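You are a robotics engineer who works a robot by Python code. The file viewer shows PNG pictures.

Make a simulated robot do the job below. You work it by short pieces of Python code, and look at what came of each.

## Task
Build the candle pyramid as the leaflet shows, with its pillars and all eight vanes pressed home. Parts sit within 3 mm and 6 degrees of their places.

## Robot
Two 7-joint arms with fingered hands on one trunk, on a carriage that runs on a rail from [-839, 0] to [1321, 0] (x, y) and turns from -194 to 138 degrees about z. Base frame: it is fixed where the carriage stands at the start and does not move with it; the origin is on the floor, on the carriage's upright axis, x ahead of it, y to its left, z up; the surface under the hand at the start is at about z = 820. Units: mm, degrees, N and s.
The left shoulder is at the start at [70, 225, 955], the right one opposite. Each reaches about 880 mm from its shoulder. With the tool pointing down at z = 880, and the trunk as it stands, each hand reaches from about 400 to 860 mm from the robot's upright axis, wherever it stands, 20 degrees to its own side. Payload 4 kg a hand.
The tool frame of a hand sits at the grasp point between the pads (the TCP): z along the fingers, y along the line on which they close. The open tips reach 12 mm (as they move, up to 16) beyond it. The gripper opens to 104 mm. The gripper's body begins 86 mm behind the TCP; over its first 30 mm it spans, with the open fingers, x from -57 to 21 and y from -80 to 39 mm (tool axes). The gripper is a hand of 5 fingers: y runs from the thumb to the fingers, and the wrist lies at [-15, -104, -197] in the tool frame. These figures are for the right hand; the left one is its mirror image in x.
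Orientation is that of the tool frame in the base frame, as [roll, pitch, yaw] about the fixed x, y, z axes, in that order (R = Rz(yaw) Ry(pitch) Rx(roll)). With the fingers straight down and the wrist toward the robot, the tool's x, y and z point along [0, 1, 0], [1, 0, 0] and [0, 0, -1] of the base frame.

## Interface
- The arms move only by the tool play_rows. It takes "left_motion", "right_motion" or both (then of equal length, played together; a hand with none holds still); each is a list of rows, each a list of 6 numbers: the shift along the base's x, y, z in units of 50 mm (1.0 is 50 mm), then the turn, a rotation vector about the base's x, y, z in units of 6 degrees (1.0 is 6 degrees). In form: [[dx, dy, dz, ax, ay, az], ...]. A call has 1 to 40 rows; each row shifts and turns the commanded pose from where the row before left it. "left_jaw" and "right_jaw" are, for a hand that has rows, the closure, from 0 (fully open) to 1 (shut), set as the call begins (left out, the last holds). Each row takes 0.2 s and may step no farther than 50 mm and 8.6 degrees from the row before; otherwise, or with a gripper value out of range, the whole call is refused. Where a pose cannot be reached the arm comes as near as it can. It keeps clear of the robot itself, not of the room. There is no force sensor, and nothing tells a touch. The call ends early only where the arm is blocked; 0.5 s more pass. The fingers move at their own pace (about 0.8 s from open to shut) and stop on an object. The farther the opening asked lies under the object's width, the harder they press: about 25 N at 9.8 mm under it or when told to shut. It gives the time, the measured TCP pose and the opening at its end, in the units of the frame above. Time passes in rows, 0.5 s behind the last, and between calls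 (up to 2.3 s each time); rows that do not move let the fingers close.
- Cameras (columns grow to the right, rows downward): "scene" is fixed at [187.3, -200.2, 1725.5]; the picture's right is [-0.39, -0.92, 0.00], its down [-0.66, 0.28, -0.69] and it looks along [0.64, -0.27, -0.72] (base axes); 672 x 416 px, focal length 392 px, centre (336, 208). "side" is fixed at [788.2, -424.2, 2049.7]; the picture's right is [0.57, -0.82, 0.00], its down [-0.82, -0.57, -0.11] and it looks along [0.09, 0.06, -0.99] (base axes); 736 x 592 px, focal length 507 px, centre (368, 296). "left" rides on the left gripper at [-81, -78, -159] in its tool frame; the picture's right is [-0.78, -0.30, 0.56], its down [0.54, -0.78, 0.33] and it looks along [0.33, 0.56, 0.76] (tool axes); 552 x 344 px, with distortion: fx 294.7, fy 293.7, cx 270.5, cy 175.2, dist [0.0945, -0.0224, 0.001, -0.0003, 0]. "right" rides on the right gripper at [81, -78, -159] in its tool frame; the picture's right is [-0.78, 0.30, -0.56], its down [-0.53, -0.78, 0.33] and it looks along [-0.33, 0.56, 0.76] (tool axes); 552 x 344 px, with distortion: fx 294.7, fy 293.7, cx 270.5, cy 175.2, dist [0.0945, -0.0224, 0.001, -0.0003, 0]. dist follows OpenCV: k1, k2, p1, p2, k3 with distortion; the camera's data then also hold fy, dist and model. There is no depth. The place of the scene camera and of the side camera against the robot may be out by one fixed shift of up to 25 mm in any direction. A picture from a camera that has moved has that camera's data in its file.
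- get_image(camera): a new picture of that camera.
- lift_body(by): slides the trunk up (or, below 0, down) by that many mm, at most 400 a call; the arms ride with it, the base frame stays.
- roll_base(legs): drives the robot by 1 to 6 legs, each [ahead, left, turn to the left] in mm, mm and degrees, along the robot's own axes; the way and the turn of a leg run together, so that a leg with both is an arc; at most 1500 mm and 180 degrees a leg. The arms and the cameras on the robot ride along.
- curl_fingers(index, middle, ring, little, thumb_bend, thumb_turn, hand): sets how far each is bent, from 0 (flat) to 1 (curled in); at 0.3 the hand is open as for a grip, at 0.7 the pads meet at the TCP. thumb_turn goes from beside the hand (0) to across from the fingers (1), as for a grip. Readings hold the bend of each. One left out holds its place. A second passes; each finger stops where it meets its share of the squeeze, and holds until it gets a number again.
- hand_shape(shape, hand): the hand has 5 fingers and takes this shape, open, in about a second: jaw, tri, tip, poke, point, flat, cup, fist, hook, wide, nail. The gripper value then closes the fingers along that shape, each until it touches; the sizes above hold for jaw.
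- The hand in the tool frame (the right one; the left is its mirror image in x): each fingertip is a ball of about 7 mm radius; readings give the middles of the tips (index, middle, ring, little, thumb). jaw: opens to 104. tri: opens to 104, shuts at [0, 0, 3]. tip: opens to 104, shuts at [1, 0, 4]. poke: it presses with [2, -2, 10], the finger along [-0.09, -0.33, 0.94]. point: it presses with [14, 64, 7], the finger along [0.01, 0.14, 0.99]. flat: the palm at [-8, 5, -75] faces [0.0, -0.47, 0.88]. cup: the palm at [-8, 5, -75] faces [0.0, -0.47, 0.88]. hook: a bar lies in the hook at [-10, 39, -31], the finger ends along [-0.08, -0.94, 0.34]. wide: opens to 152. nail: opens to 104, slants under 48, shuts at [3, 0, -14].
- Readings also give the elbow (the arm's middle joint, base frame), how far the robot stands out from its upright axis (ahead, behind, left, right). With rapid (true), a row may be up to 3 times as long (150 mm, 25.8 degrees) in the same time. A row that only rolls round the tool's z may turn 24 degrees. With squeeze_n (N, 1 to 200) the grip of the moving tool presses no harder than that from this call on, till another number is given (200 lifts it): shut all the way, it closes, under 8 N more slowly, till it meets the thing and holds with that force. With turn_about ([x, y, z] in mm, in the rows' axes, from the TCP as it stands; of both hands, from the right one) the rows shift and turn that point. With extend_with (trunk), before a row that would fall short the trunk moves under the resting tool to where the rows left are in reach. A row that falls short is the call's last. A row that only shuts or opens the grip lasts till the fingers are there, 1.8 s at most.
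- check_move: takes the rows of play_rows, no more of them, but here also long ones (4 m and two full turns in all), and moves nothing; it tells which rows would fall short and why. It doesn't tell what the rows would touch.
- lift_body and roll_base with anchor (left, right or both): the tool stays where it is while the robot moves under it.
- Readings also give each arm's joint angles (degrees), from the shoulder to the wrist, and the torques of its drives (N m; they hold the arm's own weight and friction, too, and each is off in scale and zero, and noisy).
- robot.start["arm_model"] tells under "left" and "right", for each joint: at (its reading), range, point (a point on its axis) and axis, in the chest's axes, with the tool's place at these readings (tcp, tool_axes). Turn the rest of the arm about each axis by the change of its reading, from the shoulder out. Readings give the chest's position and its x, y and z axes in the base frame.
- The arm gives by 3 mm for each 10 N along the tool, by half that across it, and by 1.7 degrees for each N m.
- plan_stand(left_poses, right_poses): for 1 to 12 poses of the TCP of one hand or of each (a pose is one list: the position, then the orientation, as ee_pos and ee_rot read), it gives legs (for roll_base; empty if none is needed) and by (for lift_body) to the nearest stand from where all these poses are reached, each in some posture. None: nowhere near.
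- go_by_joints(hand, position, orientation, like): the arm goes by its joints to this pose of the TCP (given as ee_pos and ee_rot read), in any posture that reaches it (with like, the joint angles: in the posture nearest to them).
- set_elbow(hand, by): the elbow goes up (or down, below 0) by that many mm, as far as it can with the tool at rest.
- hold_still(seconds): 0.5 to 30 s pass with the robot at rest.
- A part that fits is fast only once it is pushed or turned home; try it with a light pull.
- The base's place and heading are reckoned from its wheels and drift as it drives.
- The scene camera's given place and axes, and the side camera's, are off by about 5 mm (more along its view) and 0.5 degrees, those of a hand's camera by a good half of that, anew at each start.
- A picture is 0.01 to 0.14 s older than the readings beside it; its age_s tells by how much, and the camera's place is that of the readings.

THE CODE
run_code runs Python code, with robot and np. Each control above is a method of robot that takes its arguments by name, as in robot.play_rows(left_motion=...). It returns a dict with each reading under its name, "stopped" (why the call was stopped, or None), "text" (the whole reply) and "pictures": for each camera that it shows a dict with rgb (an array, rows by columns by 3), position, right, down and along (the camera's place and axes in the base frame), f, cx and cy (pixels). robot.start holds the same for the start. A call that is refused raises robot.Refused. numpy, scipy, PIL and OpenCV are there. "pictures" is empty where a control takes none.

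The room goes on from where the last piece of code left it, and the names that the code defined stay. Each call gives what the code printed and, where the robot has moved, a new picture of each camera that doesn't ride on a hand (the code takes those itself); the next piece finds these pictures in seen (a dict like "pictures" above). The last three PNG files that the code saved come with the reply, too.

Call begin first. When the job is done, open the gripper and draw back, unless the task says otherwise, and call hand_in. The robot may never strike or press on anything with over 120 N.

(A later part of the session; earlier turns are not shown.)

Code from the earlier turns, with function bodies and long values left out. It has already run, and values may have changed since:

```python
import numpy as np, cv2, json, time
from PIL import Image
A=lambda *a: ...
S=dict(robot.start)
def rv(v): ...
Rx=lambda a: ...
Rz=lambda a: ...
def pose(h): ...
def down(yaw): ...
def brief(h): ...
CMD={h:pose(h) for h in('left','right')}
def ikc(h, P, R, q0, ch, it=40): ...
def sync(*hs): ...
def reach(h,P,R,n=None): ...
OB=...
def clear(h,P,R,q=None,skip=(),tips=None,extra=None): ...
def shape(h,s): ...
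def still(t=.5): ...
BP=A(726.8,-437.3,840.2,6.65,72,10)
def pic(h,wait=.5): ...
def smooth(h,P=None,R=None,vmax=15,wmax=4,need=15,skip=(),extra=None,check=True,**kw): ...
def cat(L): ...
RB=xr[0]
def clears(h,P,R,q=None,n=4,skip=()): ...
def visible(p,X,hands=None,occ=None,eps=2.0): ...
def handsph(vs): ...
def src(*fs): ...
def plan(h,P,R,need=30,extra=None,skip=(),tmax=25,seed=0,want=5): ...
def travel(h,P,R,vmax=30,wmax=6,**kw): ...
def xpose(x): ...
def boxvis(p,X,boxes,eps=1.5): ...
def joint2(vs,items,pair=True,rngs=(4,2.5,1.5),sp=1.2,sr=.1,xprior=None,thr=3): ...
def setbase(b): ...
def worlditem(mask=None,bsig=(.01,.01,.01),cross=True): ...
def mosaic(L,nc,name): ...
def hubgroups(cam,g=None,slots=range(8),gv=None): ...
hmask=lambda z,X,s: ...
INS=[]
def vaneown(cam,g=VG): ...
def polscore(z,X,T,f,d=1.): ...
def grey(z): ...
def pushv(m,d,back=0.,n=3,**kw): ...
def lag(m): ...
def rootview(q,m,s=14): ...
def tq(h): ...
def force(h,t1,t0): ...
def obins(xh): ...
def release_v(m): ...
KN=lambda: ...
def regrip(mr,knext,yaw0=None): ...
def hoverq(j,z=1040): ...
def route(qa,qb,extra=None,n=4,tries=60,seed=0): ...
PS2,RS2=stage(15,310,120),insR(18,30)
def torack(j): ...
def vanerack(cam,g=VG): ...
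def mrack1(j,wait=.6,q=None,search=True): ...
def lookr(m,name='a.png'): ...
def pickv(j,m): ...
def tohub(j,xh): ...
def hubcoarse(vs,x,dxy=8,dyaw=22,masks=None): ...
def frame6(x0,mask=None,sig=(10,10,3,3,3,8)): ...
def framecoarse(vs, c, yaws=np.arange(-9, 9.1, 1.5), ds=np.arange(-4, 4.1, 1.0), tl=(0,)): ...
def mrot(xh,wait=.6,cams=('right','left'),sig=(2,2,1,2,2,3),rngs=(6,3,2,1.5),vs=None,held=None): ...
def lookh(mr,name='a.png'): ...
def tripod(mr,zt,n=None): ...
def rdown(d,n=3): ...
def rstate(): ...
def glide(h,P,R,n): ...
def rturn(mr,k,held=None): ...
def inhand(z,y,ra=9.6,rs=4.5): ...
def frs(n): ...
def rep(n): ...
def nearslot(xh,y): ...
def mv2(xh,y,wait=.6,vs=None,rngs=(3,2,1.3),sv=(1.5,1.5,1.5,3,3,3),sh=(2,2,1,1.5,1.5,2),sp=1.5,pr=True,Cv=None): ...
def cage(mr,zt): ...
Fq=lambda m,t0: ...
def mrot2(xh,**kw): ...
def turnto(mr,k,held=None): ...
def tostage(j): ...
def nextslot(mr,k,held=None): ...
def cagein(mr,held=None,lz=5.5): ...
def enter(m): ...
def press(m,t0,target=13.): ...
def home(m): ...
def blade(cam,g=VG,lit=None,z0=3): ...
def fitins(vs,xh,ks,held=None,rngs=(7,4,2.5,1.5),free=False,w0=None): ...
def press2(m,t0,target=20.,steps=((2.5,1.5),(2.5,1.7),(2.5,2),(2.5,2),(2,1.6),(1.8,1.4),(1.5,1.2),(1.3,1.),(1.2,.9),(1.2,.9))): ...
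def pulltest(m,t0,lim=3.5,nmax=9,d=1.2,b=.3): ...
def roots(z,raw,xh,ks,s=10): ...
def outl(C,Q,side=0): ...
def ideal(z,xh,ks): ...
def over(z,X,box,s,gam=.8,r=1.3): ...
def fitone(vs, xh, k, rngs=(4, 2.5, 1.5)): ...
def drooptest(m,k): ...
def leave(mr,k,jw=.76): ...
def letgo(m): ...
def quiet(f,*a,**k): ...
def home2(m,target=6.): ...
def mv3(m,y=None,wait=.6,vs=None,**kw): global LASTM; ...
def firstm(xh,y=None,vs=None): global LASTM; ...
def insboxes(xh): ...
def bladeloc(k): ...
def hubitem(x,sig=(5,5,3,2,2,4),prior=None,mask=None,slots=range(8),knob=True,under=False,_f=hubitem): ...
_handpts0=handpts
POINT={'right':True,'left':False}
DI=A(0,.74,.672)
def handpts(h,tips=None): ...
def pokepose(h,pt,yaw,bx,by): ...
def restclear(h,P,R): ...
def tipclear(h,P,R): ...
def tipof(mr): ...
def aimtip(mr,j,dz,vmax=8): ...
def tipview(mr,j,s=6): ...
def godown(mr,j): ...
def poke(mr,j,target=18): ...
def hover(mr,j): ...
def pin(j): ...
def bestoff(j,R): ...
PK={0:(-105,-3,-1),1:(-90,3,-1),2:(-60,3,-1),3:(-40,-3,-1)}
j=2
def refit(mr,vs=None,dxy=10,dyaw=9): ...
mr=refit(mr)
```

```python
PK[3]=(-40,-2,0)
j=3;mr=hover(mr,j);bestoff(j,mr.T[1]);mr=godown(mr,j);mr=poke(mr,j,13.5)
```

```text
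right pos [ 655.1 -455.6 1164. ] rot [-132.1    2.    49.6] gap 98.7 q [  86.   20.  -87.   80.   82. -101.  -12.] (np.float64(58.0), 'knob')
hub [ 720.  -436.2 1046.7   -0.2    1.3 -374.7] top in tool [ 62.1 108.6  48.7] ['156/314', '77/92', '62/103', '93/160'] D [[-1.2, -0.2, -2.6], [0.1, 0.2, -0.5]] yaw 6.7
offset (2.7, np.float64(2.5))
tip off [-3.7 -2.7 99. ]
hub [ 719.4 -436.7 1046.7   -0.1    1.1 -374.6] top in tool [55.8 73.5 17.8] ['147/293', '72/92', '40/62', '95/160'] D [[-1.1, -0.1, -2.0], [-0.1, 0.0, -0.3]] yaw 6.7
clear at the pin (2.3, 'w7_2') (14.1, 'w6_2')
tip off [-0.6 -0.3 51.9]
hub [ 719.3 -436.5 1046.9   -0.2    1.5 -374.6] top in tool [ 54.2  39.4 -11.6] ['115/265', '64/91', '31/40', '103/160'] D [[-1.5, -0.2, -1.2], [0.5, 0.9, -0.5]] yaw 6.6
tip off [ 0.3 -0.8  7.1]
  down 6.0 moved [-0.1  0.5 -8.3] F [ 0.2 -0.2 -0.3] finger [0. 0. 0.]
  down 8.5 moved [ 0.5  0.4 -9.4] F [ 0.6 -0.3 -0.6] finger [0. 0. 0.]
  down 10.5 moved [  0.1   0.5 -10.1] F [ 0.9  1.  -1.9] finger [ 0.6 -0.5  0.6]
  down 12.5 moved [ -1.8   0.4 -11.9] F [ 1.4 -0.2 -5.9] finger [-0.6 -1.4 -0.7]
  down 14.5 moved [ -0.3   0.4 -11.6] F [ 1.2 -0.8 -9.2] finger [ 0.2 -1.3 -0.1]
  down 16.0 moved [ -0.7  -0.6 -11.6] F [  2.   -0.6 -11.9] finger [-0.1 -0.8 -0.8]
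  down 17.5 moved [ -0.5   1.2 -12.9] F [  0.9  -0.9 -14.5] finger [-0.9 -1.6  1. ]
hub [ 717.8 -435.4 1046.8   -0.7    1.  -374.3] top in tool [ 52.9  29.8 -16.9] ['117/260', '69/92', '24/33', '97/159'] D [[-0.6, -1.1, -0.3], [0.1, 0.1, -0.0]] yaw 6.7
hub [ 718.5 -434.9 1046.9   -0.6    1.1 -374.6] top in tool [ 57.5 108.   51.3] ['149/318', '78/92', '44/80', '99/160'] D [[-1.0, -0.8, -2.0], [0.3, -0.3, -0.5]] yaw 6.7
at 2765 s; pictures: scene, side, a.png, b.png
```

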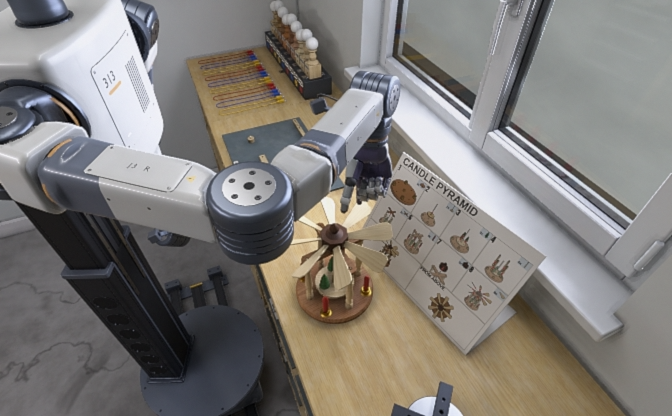

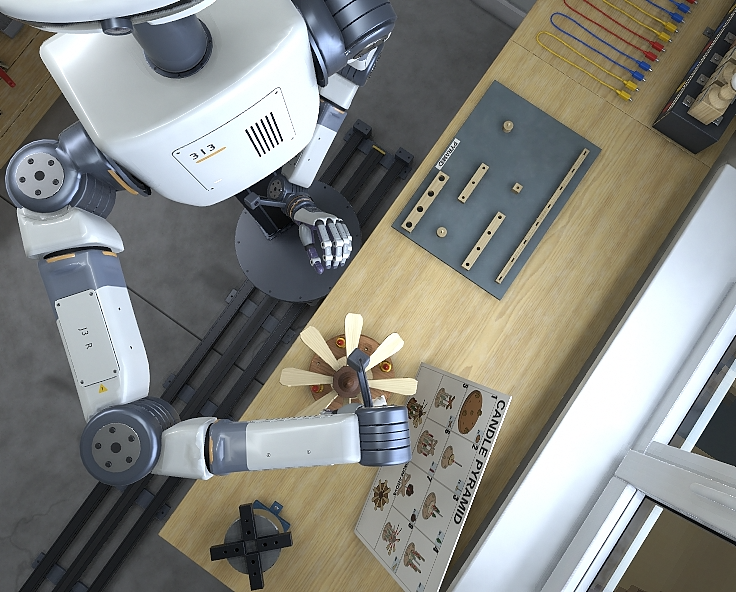

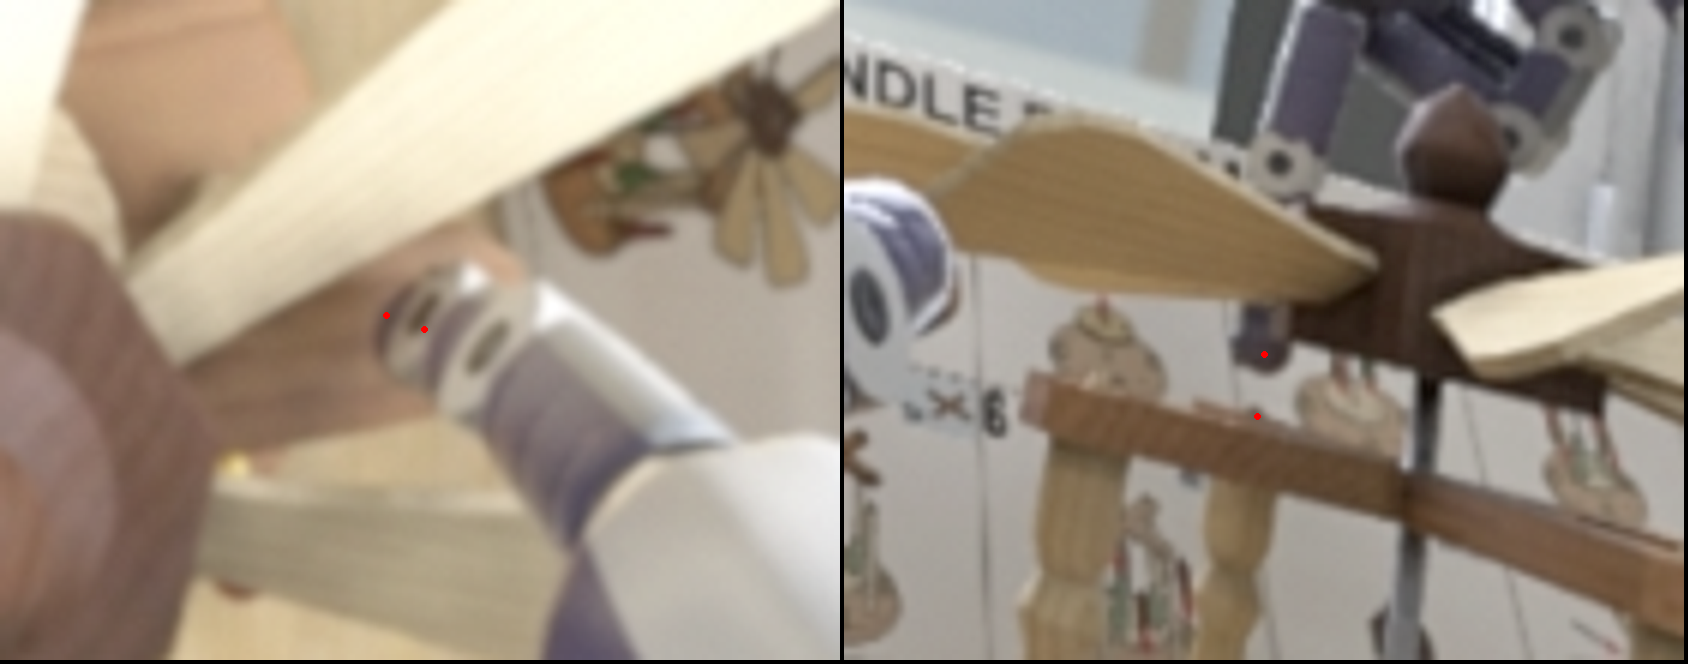

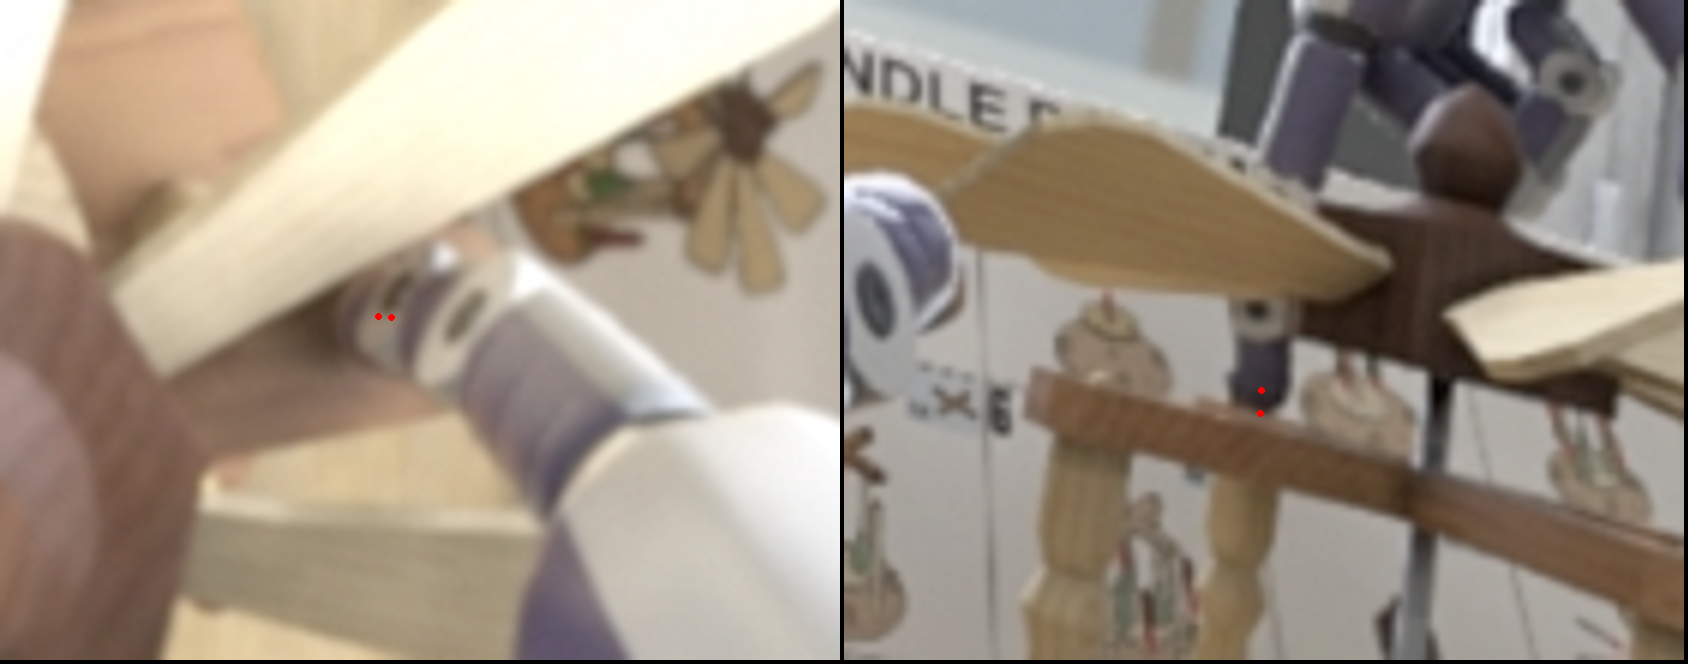

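```python
CMD['right']=(pose('right')[0],CMD['right'][1])
P,R=pokepose('right',A(560,-380,1130),-60,0,0);travel('right',P,R,need=25,vmax=25,wmax=5)
s0=robot.start['pictures']['side'];s1=robot.get_image(camera='side')['pictures']['side']
def yel(p,box):
    a=np.asarray(p['rgb']).astype(float);x0,y0,x1,y1=box;a=a[y0:y1,x0:x1];k=(a[...,0]>130)&(a[...,1]>.72*a[...,0])&(a[...,2]<.42*a[...,1])
    from scipy import ndimage as ni
    l,n=ni.label(ni.binary_dilation(k,iterations=2));return [(A(ni.center_of_mass(l==i))[::-1]+A(x0,y0),int((l==i).sum())) for i in range(1,n+1)]
def ray0(p,uv,z):
    v=A(p['along'])+A(p['right'])*(uv[0]-p['cx'])/p['f']+A(p['down'])*(uv[1]-p['cy'])/p['f'];o=A(p['position']);return o+v*(z-o[2])/v[2]
for p,box in((s0,(315,285,420,385)),(s1,(300,325,405,425))):
    print([(ray0(p,c,851)[:2].round(0).tolist(),n) for c,n in yel(p,box)])
mosaic([np.asarray(Image.fromarray(np.asarray(p['rgb'])[270:470,260:460]).resize((900,900),Image.BICUBIC)) for p in (s0,s1)],2,'a.png')
```

```text
right pos [ 508.7 -313.1 1191.6] rot [-132.     0.    29.7] gap 98.6 q [  87.   53.  -85.  100.   88. -104.   -5.] (np.float64(91.1), 'w4_4')
[([866.0, -329.0], 116), ([883.0, -445.0], 101), ([812.0, -396.0], 13), ([749.0, -346.0], 121), ([766.0, -464.0], 127)]
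[([764.0, -371.0], 18), ([667.0, -500.0], 13)]
at 2768 s; pictures: scene, side, a.png
```

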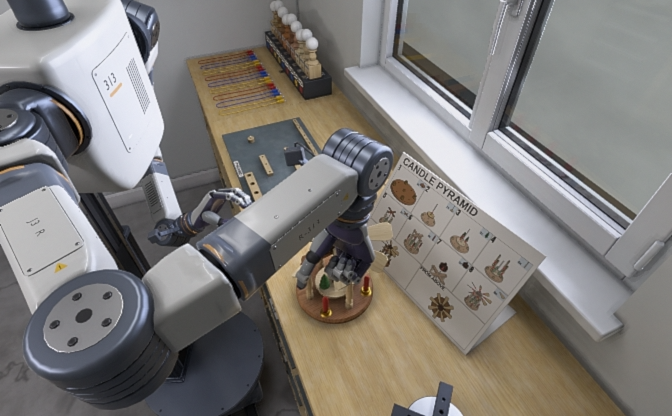

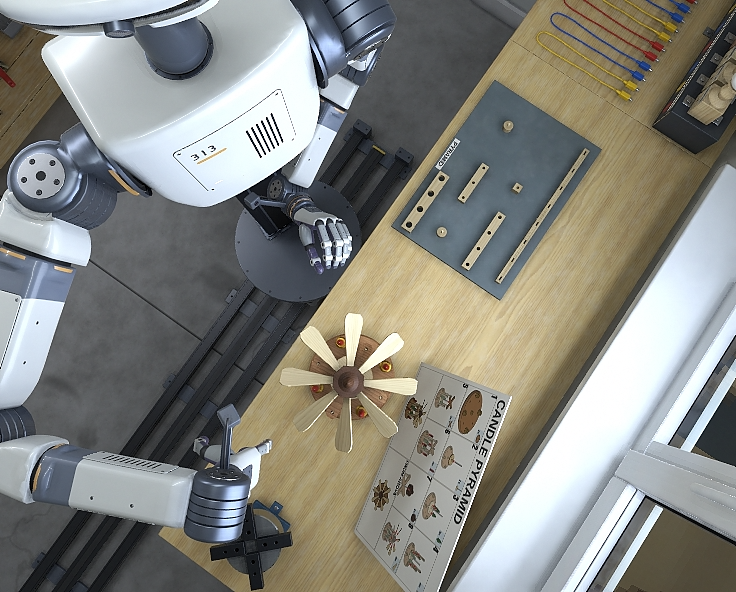

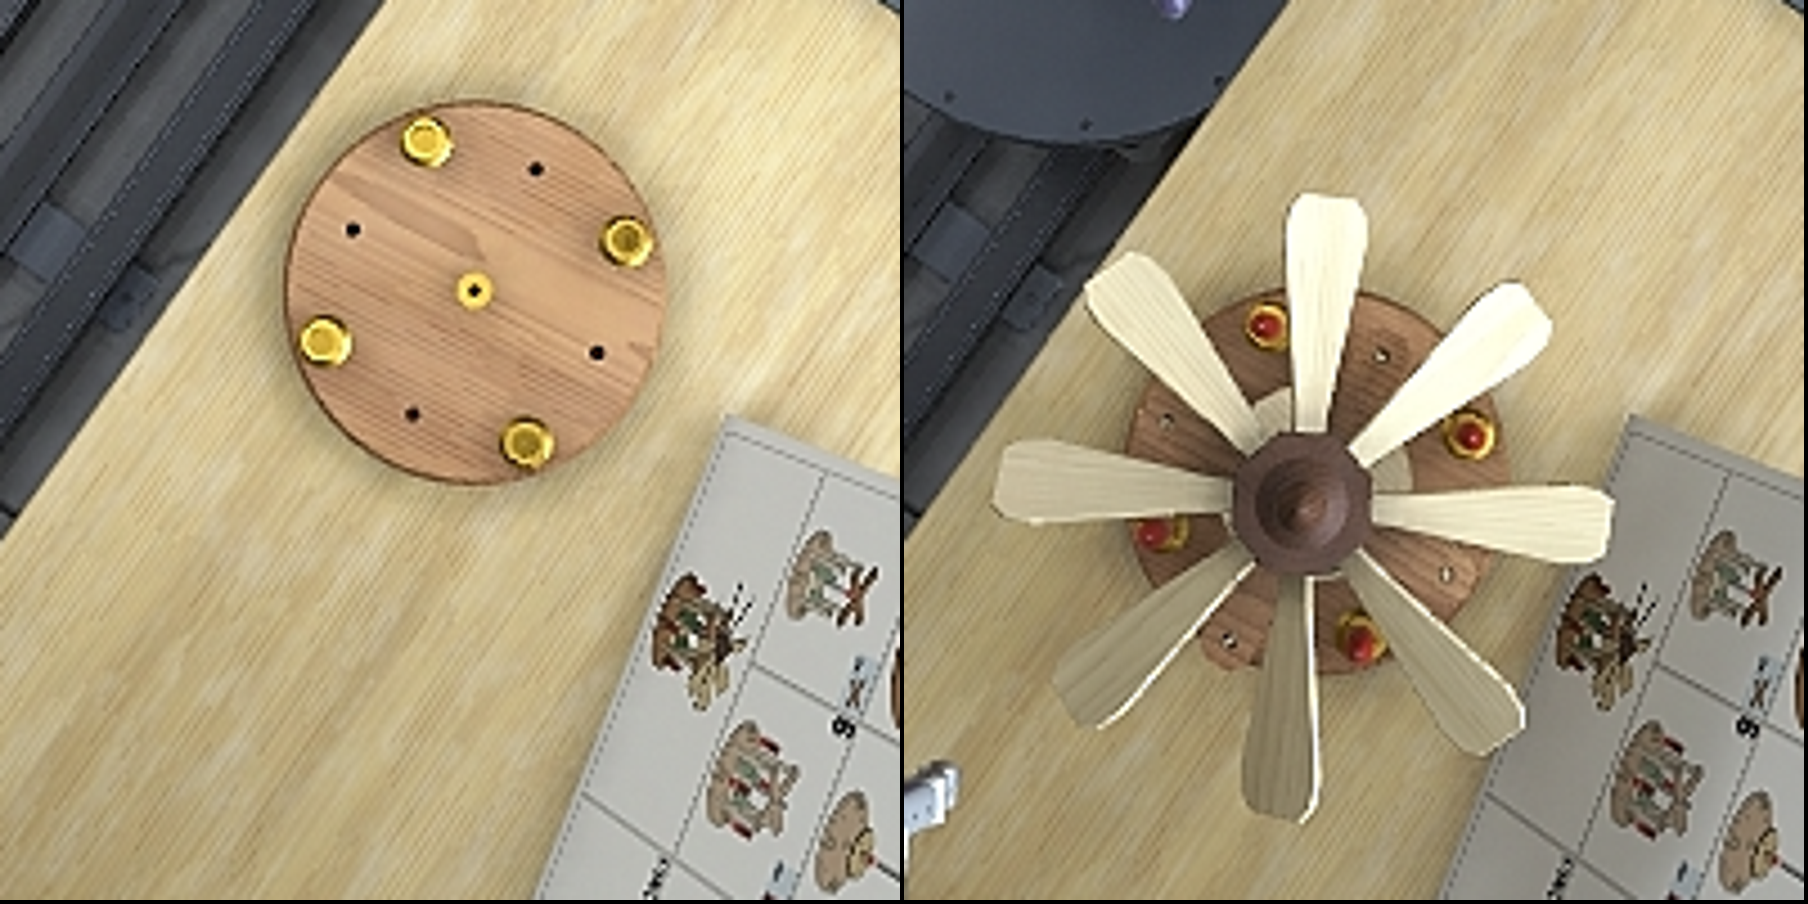

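```python
shape('right','flat');still(1);shape('right','flat');tp=A(S['right_fingertips']);print(tp,S['right_bend'])
_handpts1=handpts;FLAT={'right':True,'left':False};POINT['right']=False
def handpts(h,tips=None):
    if not FLAT[h]: return _handpts1(h,tips)
    tp=A(S[h+'_fingertips']);L=[]
    def chain(ps,rs,n=3):
        for (p,q),(r0,r1) in zip(zip(ps,ps[1:]),zip(rs,rs[1:])):
            for a in np.linspace(0,1,n+1)[:-1]: L.append(np.r_[p*(1-a)+q*a,r0*(1-a)+r1*a])
    for t,k in zip(tp[:4],(A(11,32,-84),A(-8,35,-82),A(-27,32,-84),A(-45,24,-90))): chain([t,t*.8+k*.2,t*.5+k*.5,k,k-12*DI],[7.3,9,10,11.5,12])
    t=tp[4];b=A(6,-25,-100);chain([t,t*.75+b*.25,t*.45+b*.55,b,A(4,-28,-110)],[8,11,15,18,16])
    return np.vstack([A(L),_handpts0(h)[-10:]])
print({k:OB[k] for k in ('table','chuck','leaf','base','mat')})
q=[pic('left',.5),pic('right',0)]
mosaic([over(z,handpts('right')[:,:3]@q[1]['T'][1].T+q[1]['T'][0],(0,0,552,344),2.5 if False else 2,r=2) for z in q],1,'a.png')
```

```text
[[ 11.9  96.4 -25.6]
 [-11.  105.7 -19.1]
 [-32.6  97.8 -24.5]
 [-55.2  75.2 -35.9]
 [ 41.   56.7 -46.8]] [0.0, 0.0, 0.0, 0.01, 0.32, 0.0]
{'table': ('b', (150, -1000, 0), (2500, -278, 821)), 'chuck': ('c', 312, -458, 95, 927), 'leaf': ('l',), 'base': ('c', np.float64(717.6781113067287), np.float64(-435.65834574662995), 101, 841), 'mat': ('b', (1075, -620, 800), (1548, -300, 829))}
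at 2771 s; pictures: scene, side, a.png
```

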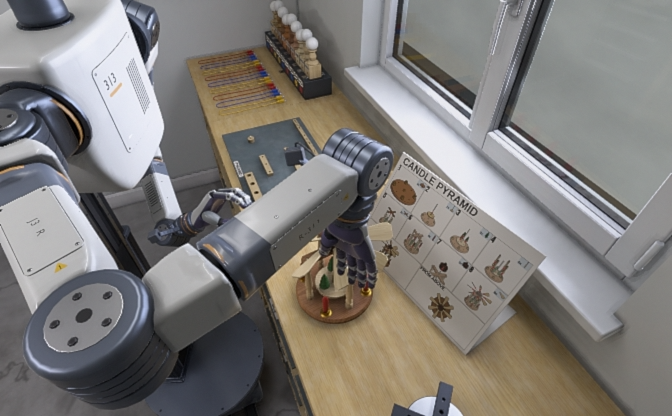

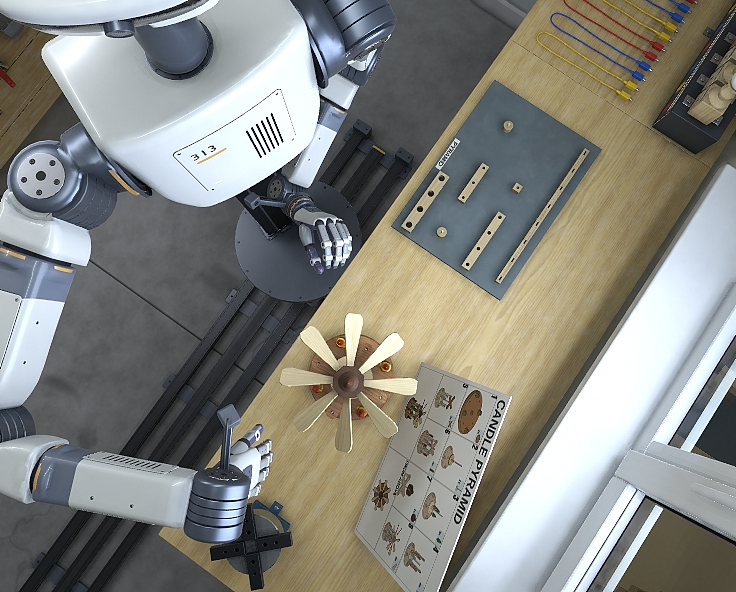

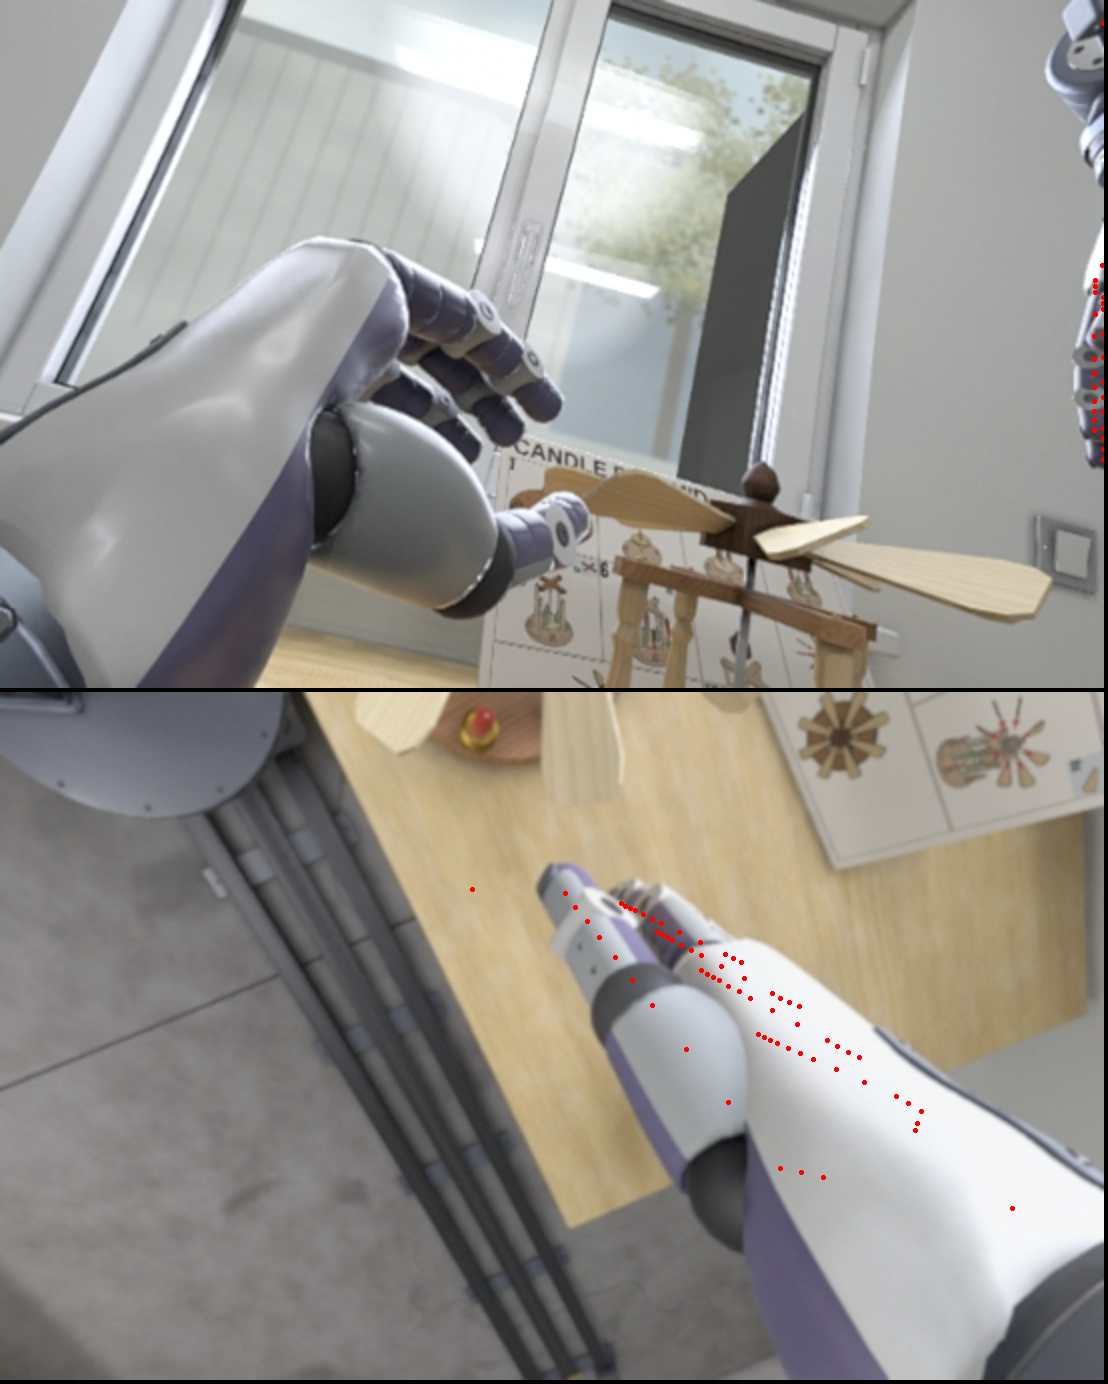

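```python
GOAL=A(812,-402.);tp=A(S['right_fingertips']);mid=(tp[0]+tp[1])/2
def pushrot(phi,pitch):
    R=down(phi)@Rx(47.8-(90-pitch));d=R@DI
    o=min((abs((rv(d*a)@R@(tp[0]-tp[1]))[2]),a) for a in np.arange(-40,40,.5));return rv(d*o[1])@R,o[1]
c0=BP[:2].copy();u=(GOAL-c0)/np.linalg.norm(GOAL-c0);azp=np.degrees(np.arctan2(u[1],u[0]));print(azp,np.linalg.norm(GOAL-c0));u3=np.r_[u,0]
q0=A(S['right_joint angles'])
for pitch in (30,40,50):
    for phi in (10,0,-10,-20,-35,-50):
        R,ro=pushrot(phi,pitch);d=R@DI;t=R@(tp[0]-tp[1]);P=np.r_[c0,830.5]-u3*108-R@mid
        c=clears('right',P,R,n=3,skip=('base','table'));tb=clear('right',P,R,None,[k for k in OB if k!='table'])[0]
        q,mg=ikc('right',P,R,q0,None,it=15);q2,mg2=ikc('right',P+u3*100,R,q,None,it=15)
        print(pitch,phi,'roll',ro,'az %.0f'%np.degrees(np.arctan2(d[1],d[0])),'lead %.1f'%(t@u3),'table',tb,c,round(mg),round(mg2),q.round(),clear('right',P,R,q,('base','table'))[0])
```

```text
19.638714894417152 100.14740598270899
30 10 roll -13.0 az 10 lead -9.2 table 2.2 [(-38.7, 'chuck'), (23.7, 'cup2'), (24.7, 'P2')] -105 -53 [  55.   10.  -73.    3.  117.  -86. -154.] -38.7
30 0 roll -13.0 az -0 lead -4.9 table 2.2 [(-20.9, 'chuck'), (22.5, 'P2'), (26.3, 'cup2')] -85 -31 [  53.   12.  -71.    3.  121.  -83. -150.] -20.9
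30 -10 roll -13.0 az -10 lead -0.4 table 2.2 [(-22.3, 'chuck'), (20.3, 'P2'), (26.8, 'PP2')] -63 -2 [  52.   13.  -69.    3.  124.  -78. -146.] -22.3
30 -20 roll -13.0 az -20 lead 4.0 table 2.2 [(-20.9, 'chuck'), (18.1, 'P2'), (24.6, 'PP2')] -35 37 [  46.   24.  -67.   23.  126.  -67. -134.] -20.9
30 -35 roll -13.0 az -35 lead 10.4 table 2.2 [(7.6, 'chuck'), (15.0, 'P2'), (21.5, 'PP2')] 23 54 [  37.   22.  -38.   25.  104.  -63. -126.] 7.6
30 -50 roll -13.0 az -50 lead 16.1 table 2.2 [(12.5, 'P2'), (19.0, 'PP2'), (26.1, 'cup1')] 51 60 [  22.   31.  -35.   53.  101.  -45. -104.] 12.5
40 10 roll -21.0 az 10 lead -11.1 table 2.2 [(-10.2, 'chuck'), (19.6, 'cup2'), (24.4, 'P2')] -76 -22 [  57.    9.  -75.    3.  113.  -80. -160.] -10.2
40 0 roll -21.0 az -0 lead -6.9 table 2.2 [(-1.9, 'chuck'), (23.5, 'P2'), (25.0, 'cup2')] -57 -3 [  55.   10.  -73.    3.  116.  -77. -155.] -1.9
40 -10 roll -21.0 az -10 lead -2.5 table 2.2 [(16.2, 'chuck'), (21.3, 'P2'), (27.1, 'cup2')] -35 -21 [  54.   12.  -71.    3.  118.  -73. -150.] 16.2
40 -20 roll -21.0 az -20 lead 1.9 table 2.2 [(19.1, 'P2'), (21.4, 'chuck'), (25.6, 'PP2')] -17 53 [  51.   17.  -70.   12.  119.  -66. -141.] 19.1
40 -35 roll -21.0 az -35 lead 8.5 table 2.2 [(15.9, 'P2'), (22.4, 'PP2'), (31.8, 'cup2')] 43 60 [  37.   31.  -53.   45.  101.  -52. -114.] 15.9
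40 -50 roll -21.0 az -50 lead 14.4 table 2.2 [(13.2, 'P2'), (19.7, 'PP2'), (29.5, 'cup1')] 61 63 [ 29.  38. -54.  63.  93. -37. -89.] 13.2
50 10 roll -32.0 az 10 lead -14.1 table 2.2 [(14.1, 'cup2'), (17.0, 'chuck'), (20.1, 'K2')] -41 24 [  57.   16.  -79.   23.  108.  -70. -158.] 14.1
50 0 roll -32.0 az -0 lead -10.2 table 2.2 [(18.7, 'cup2'), (23.3, 'chuck'), (24.7, 'K2')] -24 38 [  56.   18.  -78.   23.  110.  -66. -152.] 18.7
50 -10 roll -32.0 az -10 lead -5.9 table 2.2 [(23.1, 'P2'), (23.8, 'cup2'), (29.6, 'PP2')] -1 51 [  56.   11.  -74.    7.  112.  -66. -154.] 23.1
50 -20 roll -32.0 az -20 lead -1.5 table 2.2 [(20.8, 'P2'), (27.3, 'PP2'), (27.4, 'cup2')] 34 56 [  48.   25.  -63.   36.   97.  -59. -130.] 20.8
50 -35 roll -32.0 az -35 lead 5.1 table 2.2 [(17.6, 'P2'), (24.1, 'PP2'), (30.2, 'cup2')] 53 61 [  42.   34.  -65.   55.   92.  -47. -106.] 17.6
50 -50 roll -32.0 az -50 lead 11.4 table 2.2 [(14.5, 'P2'), (21.0, 'PP2'), (33.3, 'cup2')] 64 58 [ 39.  41. -68.  69.  79. -37. -77.] 14.5
at 2771 s; pictures: none, as the robot has not moved
```

```python
def obrotor(c):
    for k in range(4): OB['rot%d'%k]=('o',A(c[0],c[1],1032.),Rz(45*k),A(137,57,19.))
obrotor(BP)
travel('left',PS2+A(60,20,30),RS2,need=25,vmax=30)
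for pitch,phi in ((50,-22),(45,-20),(45,-25),(42,-25)):
    R,ro=pushrot(phi,pitch);P=np.r_[c0,830.5]-u3*108-R@mid;X=tp@R.T+P
    q,mg=ikc('right',P,R,q0,None,it=15)
    print(pitch,phi,ro,'r',np.hypot(*(X[:,:2]-c0).T).round(1),'z',X[:,2].round(1),clears('right',P,R,n=4,skip=('table','base')),round(mg),clear('right',P,R,q,[k for k in OB if not k.startswith('rot')]))
print(RB,[OB[k] for k in('cup2','P2','PP2')])
```

```text
left pos [1084.  -340.6 1181.2] rot [ 90.1  29.9 -71.9] gap 25.3 q [-30.  80. -49. 125.  51.  85.   7.] (np.float64(199.2), 'krack')
50 -22 -32.0 r [109.1 108.4 122.2 147.2 143.2] z [830.5 830.5 844.4 867.1 848.1] [(20.4, 'P2'), (26.9, 'PP2'), (27.8, 'cup2'), (33.8, 'K2')] 35 (np.float64(56.2), 'rot0')
45 -20 -26.0 r [108.5 109.  124.7 152.  143. ] z [830.5 830.5 843.1 863.1 845.4] [(19.9, 'P2'), (26.4, 'PP2'), (28.2, 'cup2'), (34.2, 'K2')] 19 (np.float64(64.9), 'rot3')
45 -25 -26.0 r [107.4 110.1 126.7 154.2 139. ] z [830.5 830.5 843.1 863.1 845.4] [(18.8, 'P2'), (25.3, 'PP2'), (29.1, 'cup2'), (35.1, 'K2')] 32 (np.float64(71.1), 'rot0')
42 -25 -22.5 r [106.9 110.6 128.5 157.1 137.9] z [830.5 830.5 842.1 860.2 843.9] [(18.2, 'P2'), (24.7, 'PP2'), (29.5, 'cup2'), (33.2, 'chuck')] 25 (np.float64(74.8), 'rot0')
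97.83464745172363 [('c', np.float64(666.5375293660527), np.float64(-501.0314356137076), 14, 857), ('c', np.float64(646.2093434102605), np.float64(-444.38847835505874), 10.5, 993), ('c', np.float64(646.2093434102605), np.float64(-444.38847835505874), 4, 1005)]
at 2774 s; pictures: scene, side
```

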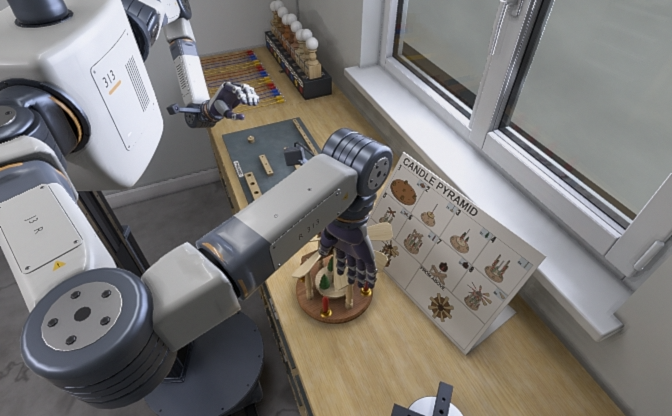

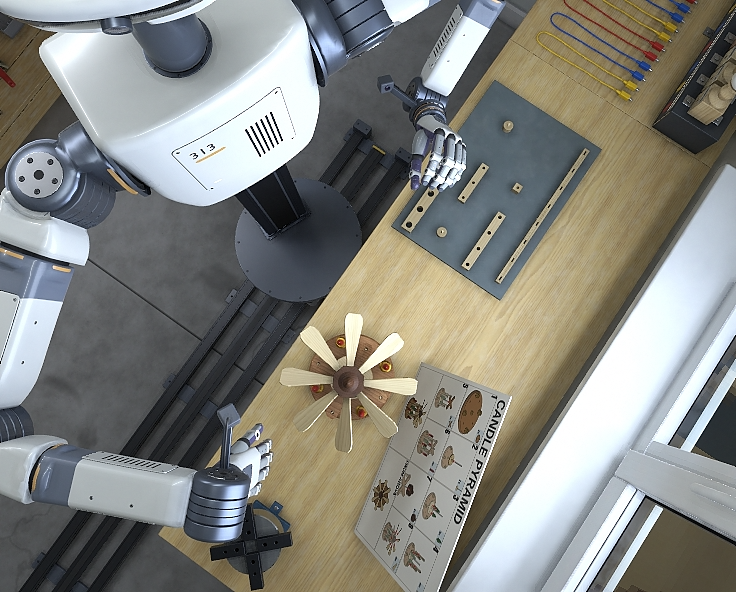

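```python
from PIL import Image
zs=robot.get_image(camera='side')['pictures']['side']
zc=robot.get_image(camera='scene')['pictures']['scene']
s0=robot.start['pictures']['side']['rgb']
im=np.hstack([s0[200:470,230:520],zs['rgb'][200:470,230:520]])
Image.fromarray(im).resize((im.shape[1]*2,im.shape[0]*2),Image.LANCZOS).save('cmp.png')
c0_=robot.start['pictures']['scene']['rgb']
Image.fromarray(np.vstack([c0_,zc['rgb']])).save('cmp2.png')
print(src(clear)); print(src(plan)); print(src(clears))
```

```text
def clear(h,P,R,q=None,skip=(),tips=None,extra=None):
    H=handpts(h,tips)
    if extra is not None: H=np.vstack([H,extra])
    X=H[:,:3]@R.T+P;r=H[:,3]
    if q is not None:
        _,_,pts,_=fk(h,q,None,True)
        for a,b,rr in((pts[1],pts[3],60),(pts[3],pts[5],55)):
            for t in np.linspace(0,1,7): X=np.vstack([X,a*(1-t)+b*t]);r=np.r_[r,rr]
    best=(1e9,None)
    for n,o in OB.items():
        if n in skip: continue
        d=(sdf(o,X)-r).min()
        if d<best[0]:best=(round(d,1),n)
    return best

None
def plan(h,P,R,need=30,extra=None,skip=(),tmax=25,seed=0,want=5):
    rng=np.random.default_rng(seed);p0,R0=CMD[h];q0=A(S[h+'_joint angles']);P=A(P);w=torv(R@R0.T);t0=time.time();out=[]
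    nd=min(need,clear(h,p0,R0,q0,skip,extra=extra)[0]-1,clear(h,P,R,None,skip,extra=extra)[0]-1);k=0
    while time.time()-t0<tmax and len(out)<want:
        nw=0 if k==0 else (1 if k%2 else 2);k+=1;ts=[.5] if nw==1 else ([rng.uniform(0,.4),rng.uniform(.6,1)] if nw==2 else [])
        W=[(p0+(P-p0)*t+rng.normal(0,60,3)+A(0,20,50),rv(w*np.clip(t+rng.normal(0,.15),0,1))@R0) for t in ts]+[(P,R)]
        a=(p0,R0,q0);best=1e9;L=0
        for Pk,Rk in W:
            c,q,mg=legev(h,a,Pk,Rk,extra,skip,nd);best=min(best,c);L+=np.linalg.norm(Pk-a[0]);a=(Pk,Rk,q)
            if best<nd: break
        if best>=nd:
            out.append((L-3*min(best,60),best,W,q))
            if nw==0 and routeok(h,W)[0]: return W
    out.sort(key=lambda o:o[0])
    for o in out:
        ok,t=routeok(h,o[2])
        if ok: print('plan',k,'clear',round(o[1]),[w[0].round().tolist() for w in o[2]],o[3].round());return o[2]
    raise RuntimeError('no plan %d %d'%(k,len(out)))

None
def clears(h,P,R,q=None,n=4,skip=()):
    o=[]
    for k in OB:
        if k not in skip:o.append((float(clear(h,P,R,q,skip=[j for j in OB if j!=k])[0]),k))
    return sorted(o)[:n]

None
at 2774 s; pictures: cmp.png, cmp2.png
```

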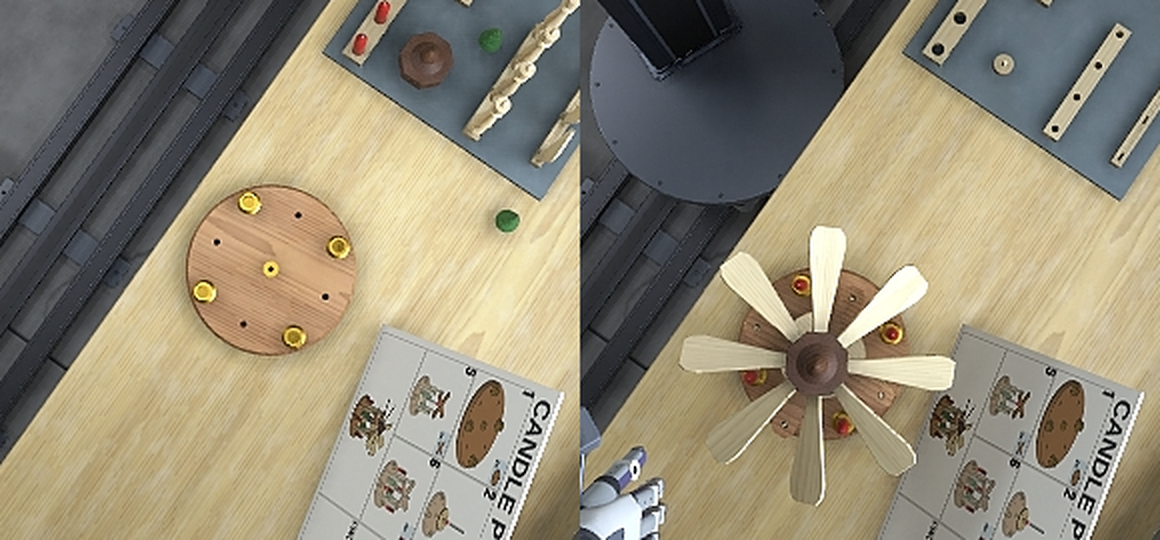

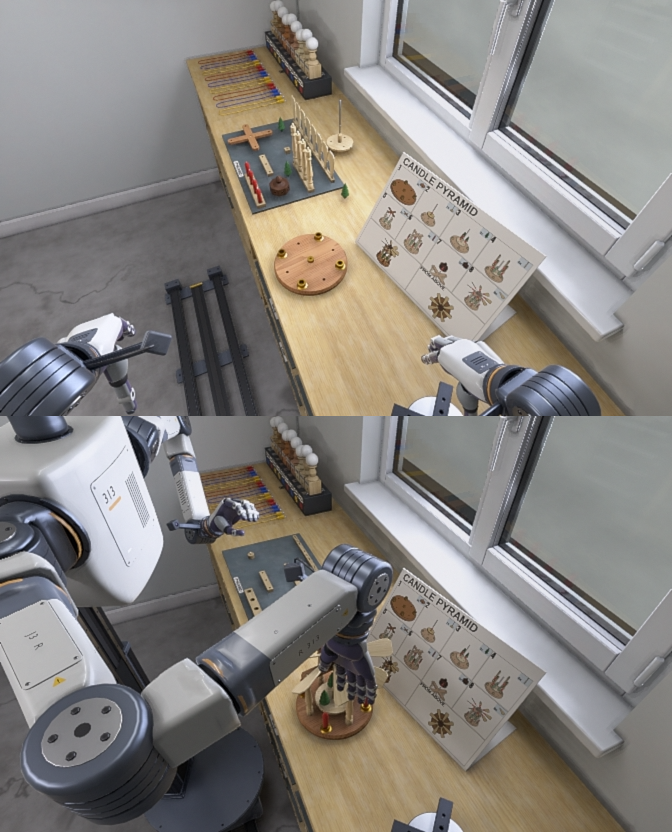

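```python
sync('right');sync('left')
print(tp, mid, u3, c0)
print(S['right_joint angles'], S.keys())
R,ro=pushrot(-22,50)
c0=BP[:2].copy();u=(GOAL-c0);L=np.linalg.norm(u);u3=np.r_[u/L,0]
P=np.r_[c0,832.]-u3*108-R@mid
print(P,R.round(2),L,u3)
T=tp@R.T+P
print('tips',T.round(1),np.linalg.norm(T[:,:2]-c0,axis=1).round(1))
for back,up in((0,0),(12,0),(15,15),(20,30),(20,60),(30,100),(40,150)):
    Pk=P-u3*back+A(0,0,up)
    print(back,up,clears('right',Pk,R,None,5))
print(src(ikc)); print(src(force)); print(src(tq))
```

```text
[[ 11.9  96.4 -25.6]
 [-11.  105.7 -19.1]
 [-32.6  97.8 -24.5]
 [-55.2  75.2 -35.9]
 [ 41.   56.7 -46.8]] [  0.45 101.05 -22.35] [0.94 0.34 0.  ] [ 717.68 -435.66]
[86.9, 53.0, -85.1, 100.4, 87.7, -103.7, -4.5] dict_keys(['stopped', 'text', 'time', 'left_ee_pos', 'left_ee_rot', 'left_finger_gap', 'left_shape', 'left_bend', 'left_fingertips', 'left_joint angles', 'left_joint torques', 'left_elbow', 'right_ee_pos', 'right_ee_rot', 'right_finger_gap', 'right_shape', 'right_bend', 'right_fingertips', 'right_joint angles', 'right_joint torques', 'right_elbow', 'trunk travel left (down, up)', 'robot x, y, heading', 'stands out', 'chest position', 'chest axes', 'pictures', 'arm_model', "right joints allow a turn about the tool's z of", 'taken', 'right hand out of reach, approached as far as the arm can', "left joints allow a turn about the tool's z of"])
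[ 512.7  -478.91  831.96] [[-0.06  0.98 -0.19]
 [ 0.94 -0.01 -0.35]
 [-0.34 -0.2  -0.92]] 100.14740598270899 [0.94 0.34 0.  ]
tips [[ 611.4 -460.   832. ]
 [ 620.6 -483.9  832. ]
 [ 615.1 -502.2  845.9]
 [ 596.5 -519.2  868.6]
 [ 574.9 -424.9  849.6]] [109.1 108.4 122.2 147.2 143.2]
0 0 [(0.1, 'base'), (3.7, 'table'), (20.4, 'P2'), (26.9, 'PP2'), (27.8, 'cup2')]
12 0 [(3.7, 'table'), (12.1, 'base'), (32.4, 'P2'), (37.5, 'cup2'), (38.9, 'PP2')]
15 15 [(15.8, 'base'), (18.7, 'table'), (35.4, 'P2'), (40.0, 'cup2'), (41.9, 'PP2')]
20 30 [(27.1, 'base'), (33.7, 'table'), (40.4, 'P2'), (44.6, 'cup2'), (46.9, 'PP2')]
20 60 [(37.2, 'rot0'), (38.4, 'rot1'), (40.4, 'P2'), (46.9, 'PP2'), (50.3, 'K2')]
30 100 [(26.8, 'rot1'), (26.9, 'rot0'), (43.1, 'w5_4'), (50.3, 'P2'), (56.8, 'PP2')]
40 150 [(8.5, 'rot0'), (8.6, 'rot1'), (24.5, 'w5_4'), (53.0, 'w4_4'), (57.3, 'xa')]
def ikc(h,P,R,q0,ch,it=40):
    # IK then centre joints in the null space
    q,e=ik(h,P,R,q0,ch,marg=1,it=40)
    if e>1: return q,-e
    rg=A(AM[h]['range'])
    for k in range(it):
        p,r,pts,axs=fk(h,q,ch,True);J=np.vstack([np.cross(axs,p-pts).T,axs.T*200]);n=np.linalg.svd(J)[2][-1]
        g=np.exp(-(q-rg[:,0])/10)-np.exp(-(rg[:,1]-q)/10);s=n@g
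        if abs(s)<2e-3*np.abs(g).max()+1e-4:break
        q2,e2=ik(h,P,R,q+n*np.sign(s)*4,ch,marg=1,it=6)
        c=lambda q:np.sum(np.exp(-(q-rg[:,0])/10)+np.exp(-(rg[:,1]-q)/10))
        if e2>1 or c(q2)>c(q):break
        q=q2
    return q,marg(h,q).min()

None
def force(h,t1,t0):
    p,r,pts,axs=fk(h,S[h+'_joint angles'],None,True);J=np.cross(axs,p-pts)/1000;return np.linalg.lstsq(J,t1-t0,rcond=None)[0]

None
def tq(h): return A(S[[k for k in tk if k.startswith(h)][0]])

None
at 2774 s; pictures: none, as the robot has not moved
```

```python
q0=A(S['right_joint angles'])
for back,up in((-100,0),(-50,0),(0,0),(12,0),(15,15),(25,30),(35,60),(50,60),(60,100),(70,150),(80,200)):
    Pk=P-u3*back+A(0,0,up)
    try:
        q,m=ikc('right',Pk,R,q0,None)
    except Exception as e:
        print('err',e);continue
    print(back,up,q.round(),round(m,1),clears('right',Pk,R,q,3), reach('right',Pk,R)[0])
print(pose('right'))
```

```text
-100 0 [  43.   33.  -73.   66.   89.  -46. -104.] 56.4 [(-41.3, 'trees'), (-39.3, 'tt'), (-35.3, 'treetops')] True
-50 0 [  44.   31.  -68.   54.   94.  -51. -116.] 52.2 [(-16.3, 'base'), (-14.0, 'P2'), (-7.5, 'PP2')] True
0 0 [  47.   26.  -63.   38.   97.  -57. -128.] 35.7 [(0.1, 'base'), (3.7, 'table'), (20.4, 'P2')] True
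12 0 [  48.   24.  -62.   32.   98.  -59. -132.] 30.0 [(3.7, 'table'), (12.1, 'base'), (32.4, 'P2')] True
15 15 [  49.   26.  -63.   36.   97.  -59. -129.] 34.5 [(15.8, 'base'), (18.7, 'table'), (35.4, 'P2')] True
25 30 [  50.   27.  -62.   37.   97.  -61. -128.] 35.1 [(31.2, 'base'), (33.7, 'table'), (45.4, 'P2')] True
35 60 [  53.   31.  -65.   42.   99.  -62. -125.] 39.9 [(49.9, 'rot0'), (51.7, 'rot1'), (55.3, 'P2')] True
50 60 [  54.   28.  -64.   35.  100.  -64. -129.] 32.9 [(62.0, 'chuck'), (63.1, 'rot0'), (63.7, 'table')] True
60 100 [  57.   32.  -67.   41.  101.  -66. -125.] 39.4 [(51.7, 'rot0'), (51.7, 'rot1'), (68.2, 'w5_4')] True
70 150 [  63.   36.  -73.   47.  105.  -67. -121.] 45.2 [(33.1, 'rot0'), (33.1, 'rot1'), (49.6, 'w5_4')] True
80 200 [  68.   39.  -75.   51.  107.  -71. -117.] 44.5 [(32.5, 'rot0'), (32.6, 'rot1'), (46.7, 'w5_4')] True
(array([ 508.5, -311.7, 1191.1]), array([[ 0.87,  0.33, -0.37],
       [ 0.5 , -0.58,  0.65],
       [-0.  , -0.74, -0.67]]))
at 2774 s; pictures: scene, side
```

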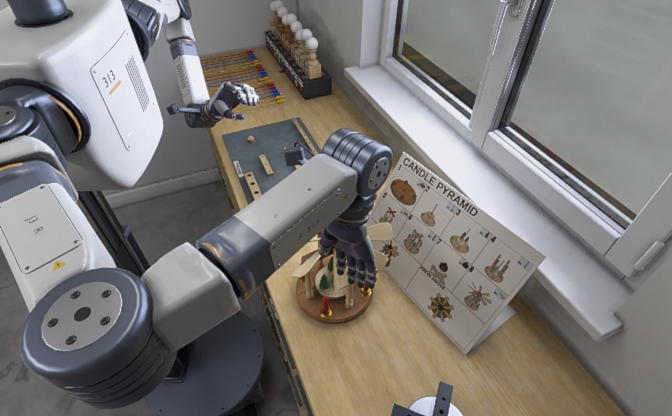

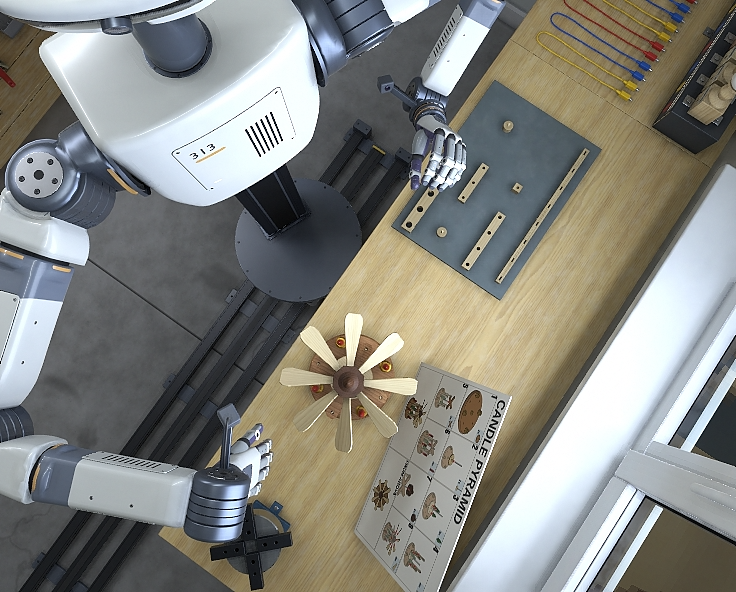

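```python
PP_=P.copy();RP_=R.copy()
Pk=PP_-u3*80+A(0,0,200)
W=plan('right',Pk,RP_,need=35)
print([(w[0].round(),) for w in W])
for Pw,Rw in W: smooth('right',Pw,Rw,vmax=22,wmax=4,check=False)
print(brief('right'),clears('right',*pose('right'),A(S['right_joint angles']),4))
z=pic('right',0)
Image.fromarray(z['rgb']).save('r.png')
```

```text
plan 24 clear 32 [[422.0, -419.0, 1161.0], [437.0, -506.0, 1032.0]] [  67.   39.  -72.   51.  105.  -72. -117.]
[(array([ 422., -419., 1161.]),), (array([ 437., -506., 1032.]),)]
right pos [ 436.4 -507.  1033.1] rot [-167.7   20.    93.6] gap 95.8 q [  66.   38.  -69.   50.  103.  -72. -117.] [(33.9, 'rot0'), (33.9, 'rot1'), (48.2, 'w5_4'), (77.7, 'w4_4')]
at 2782 s; pictures: scene, side, r.png
```

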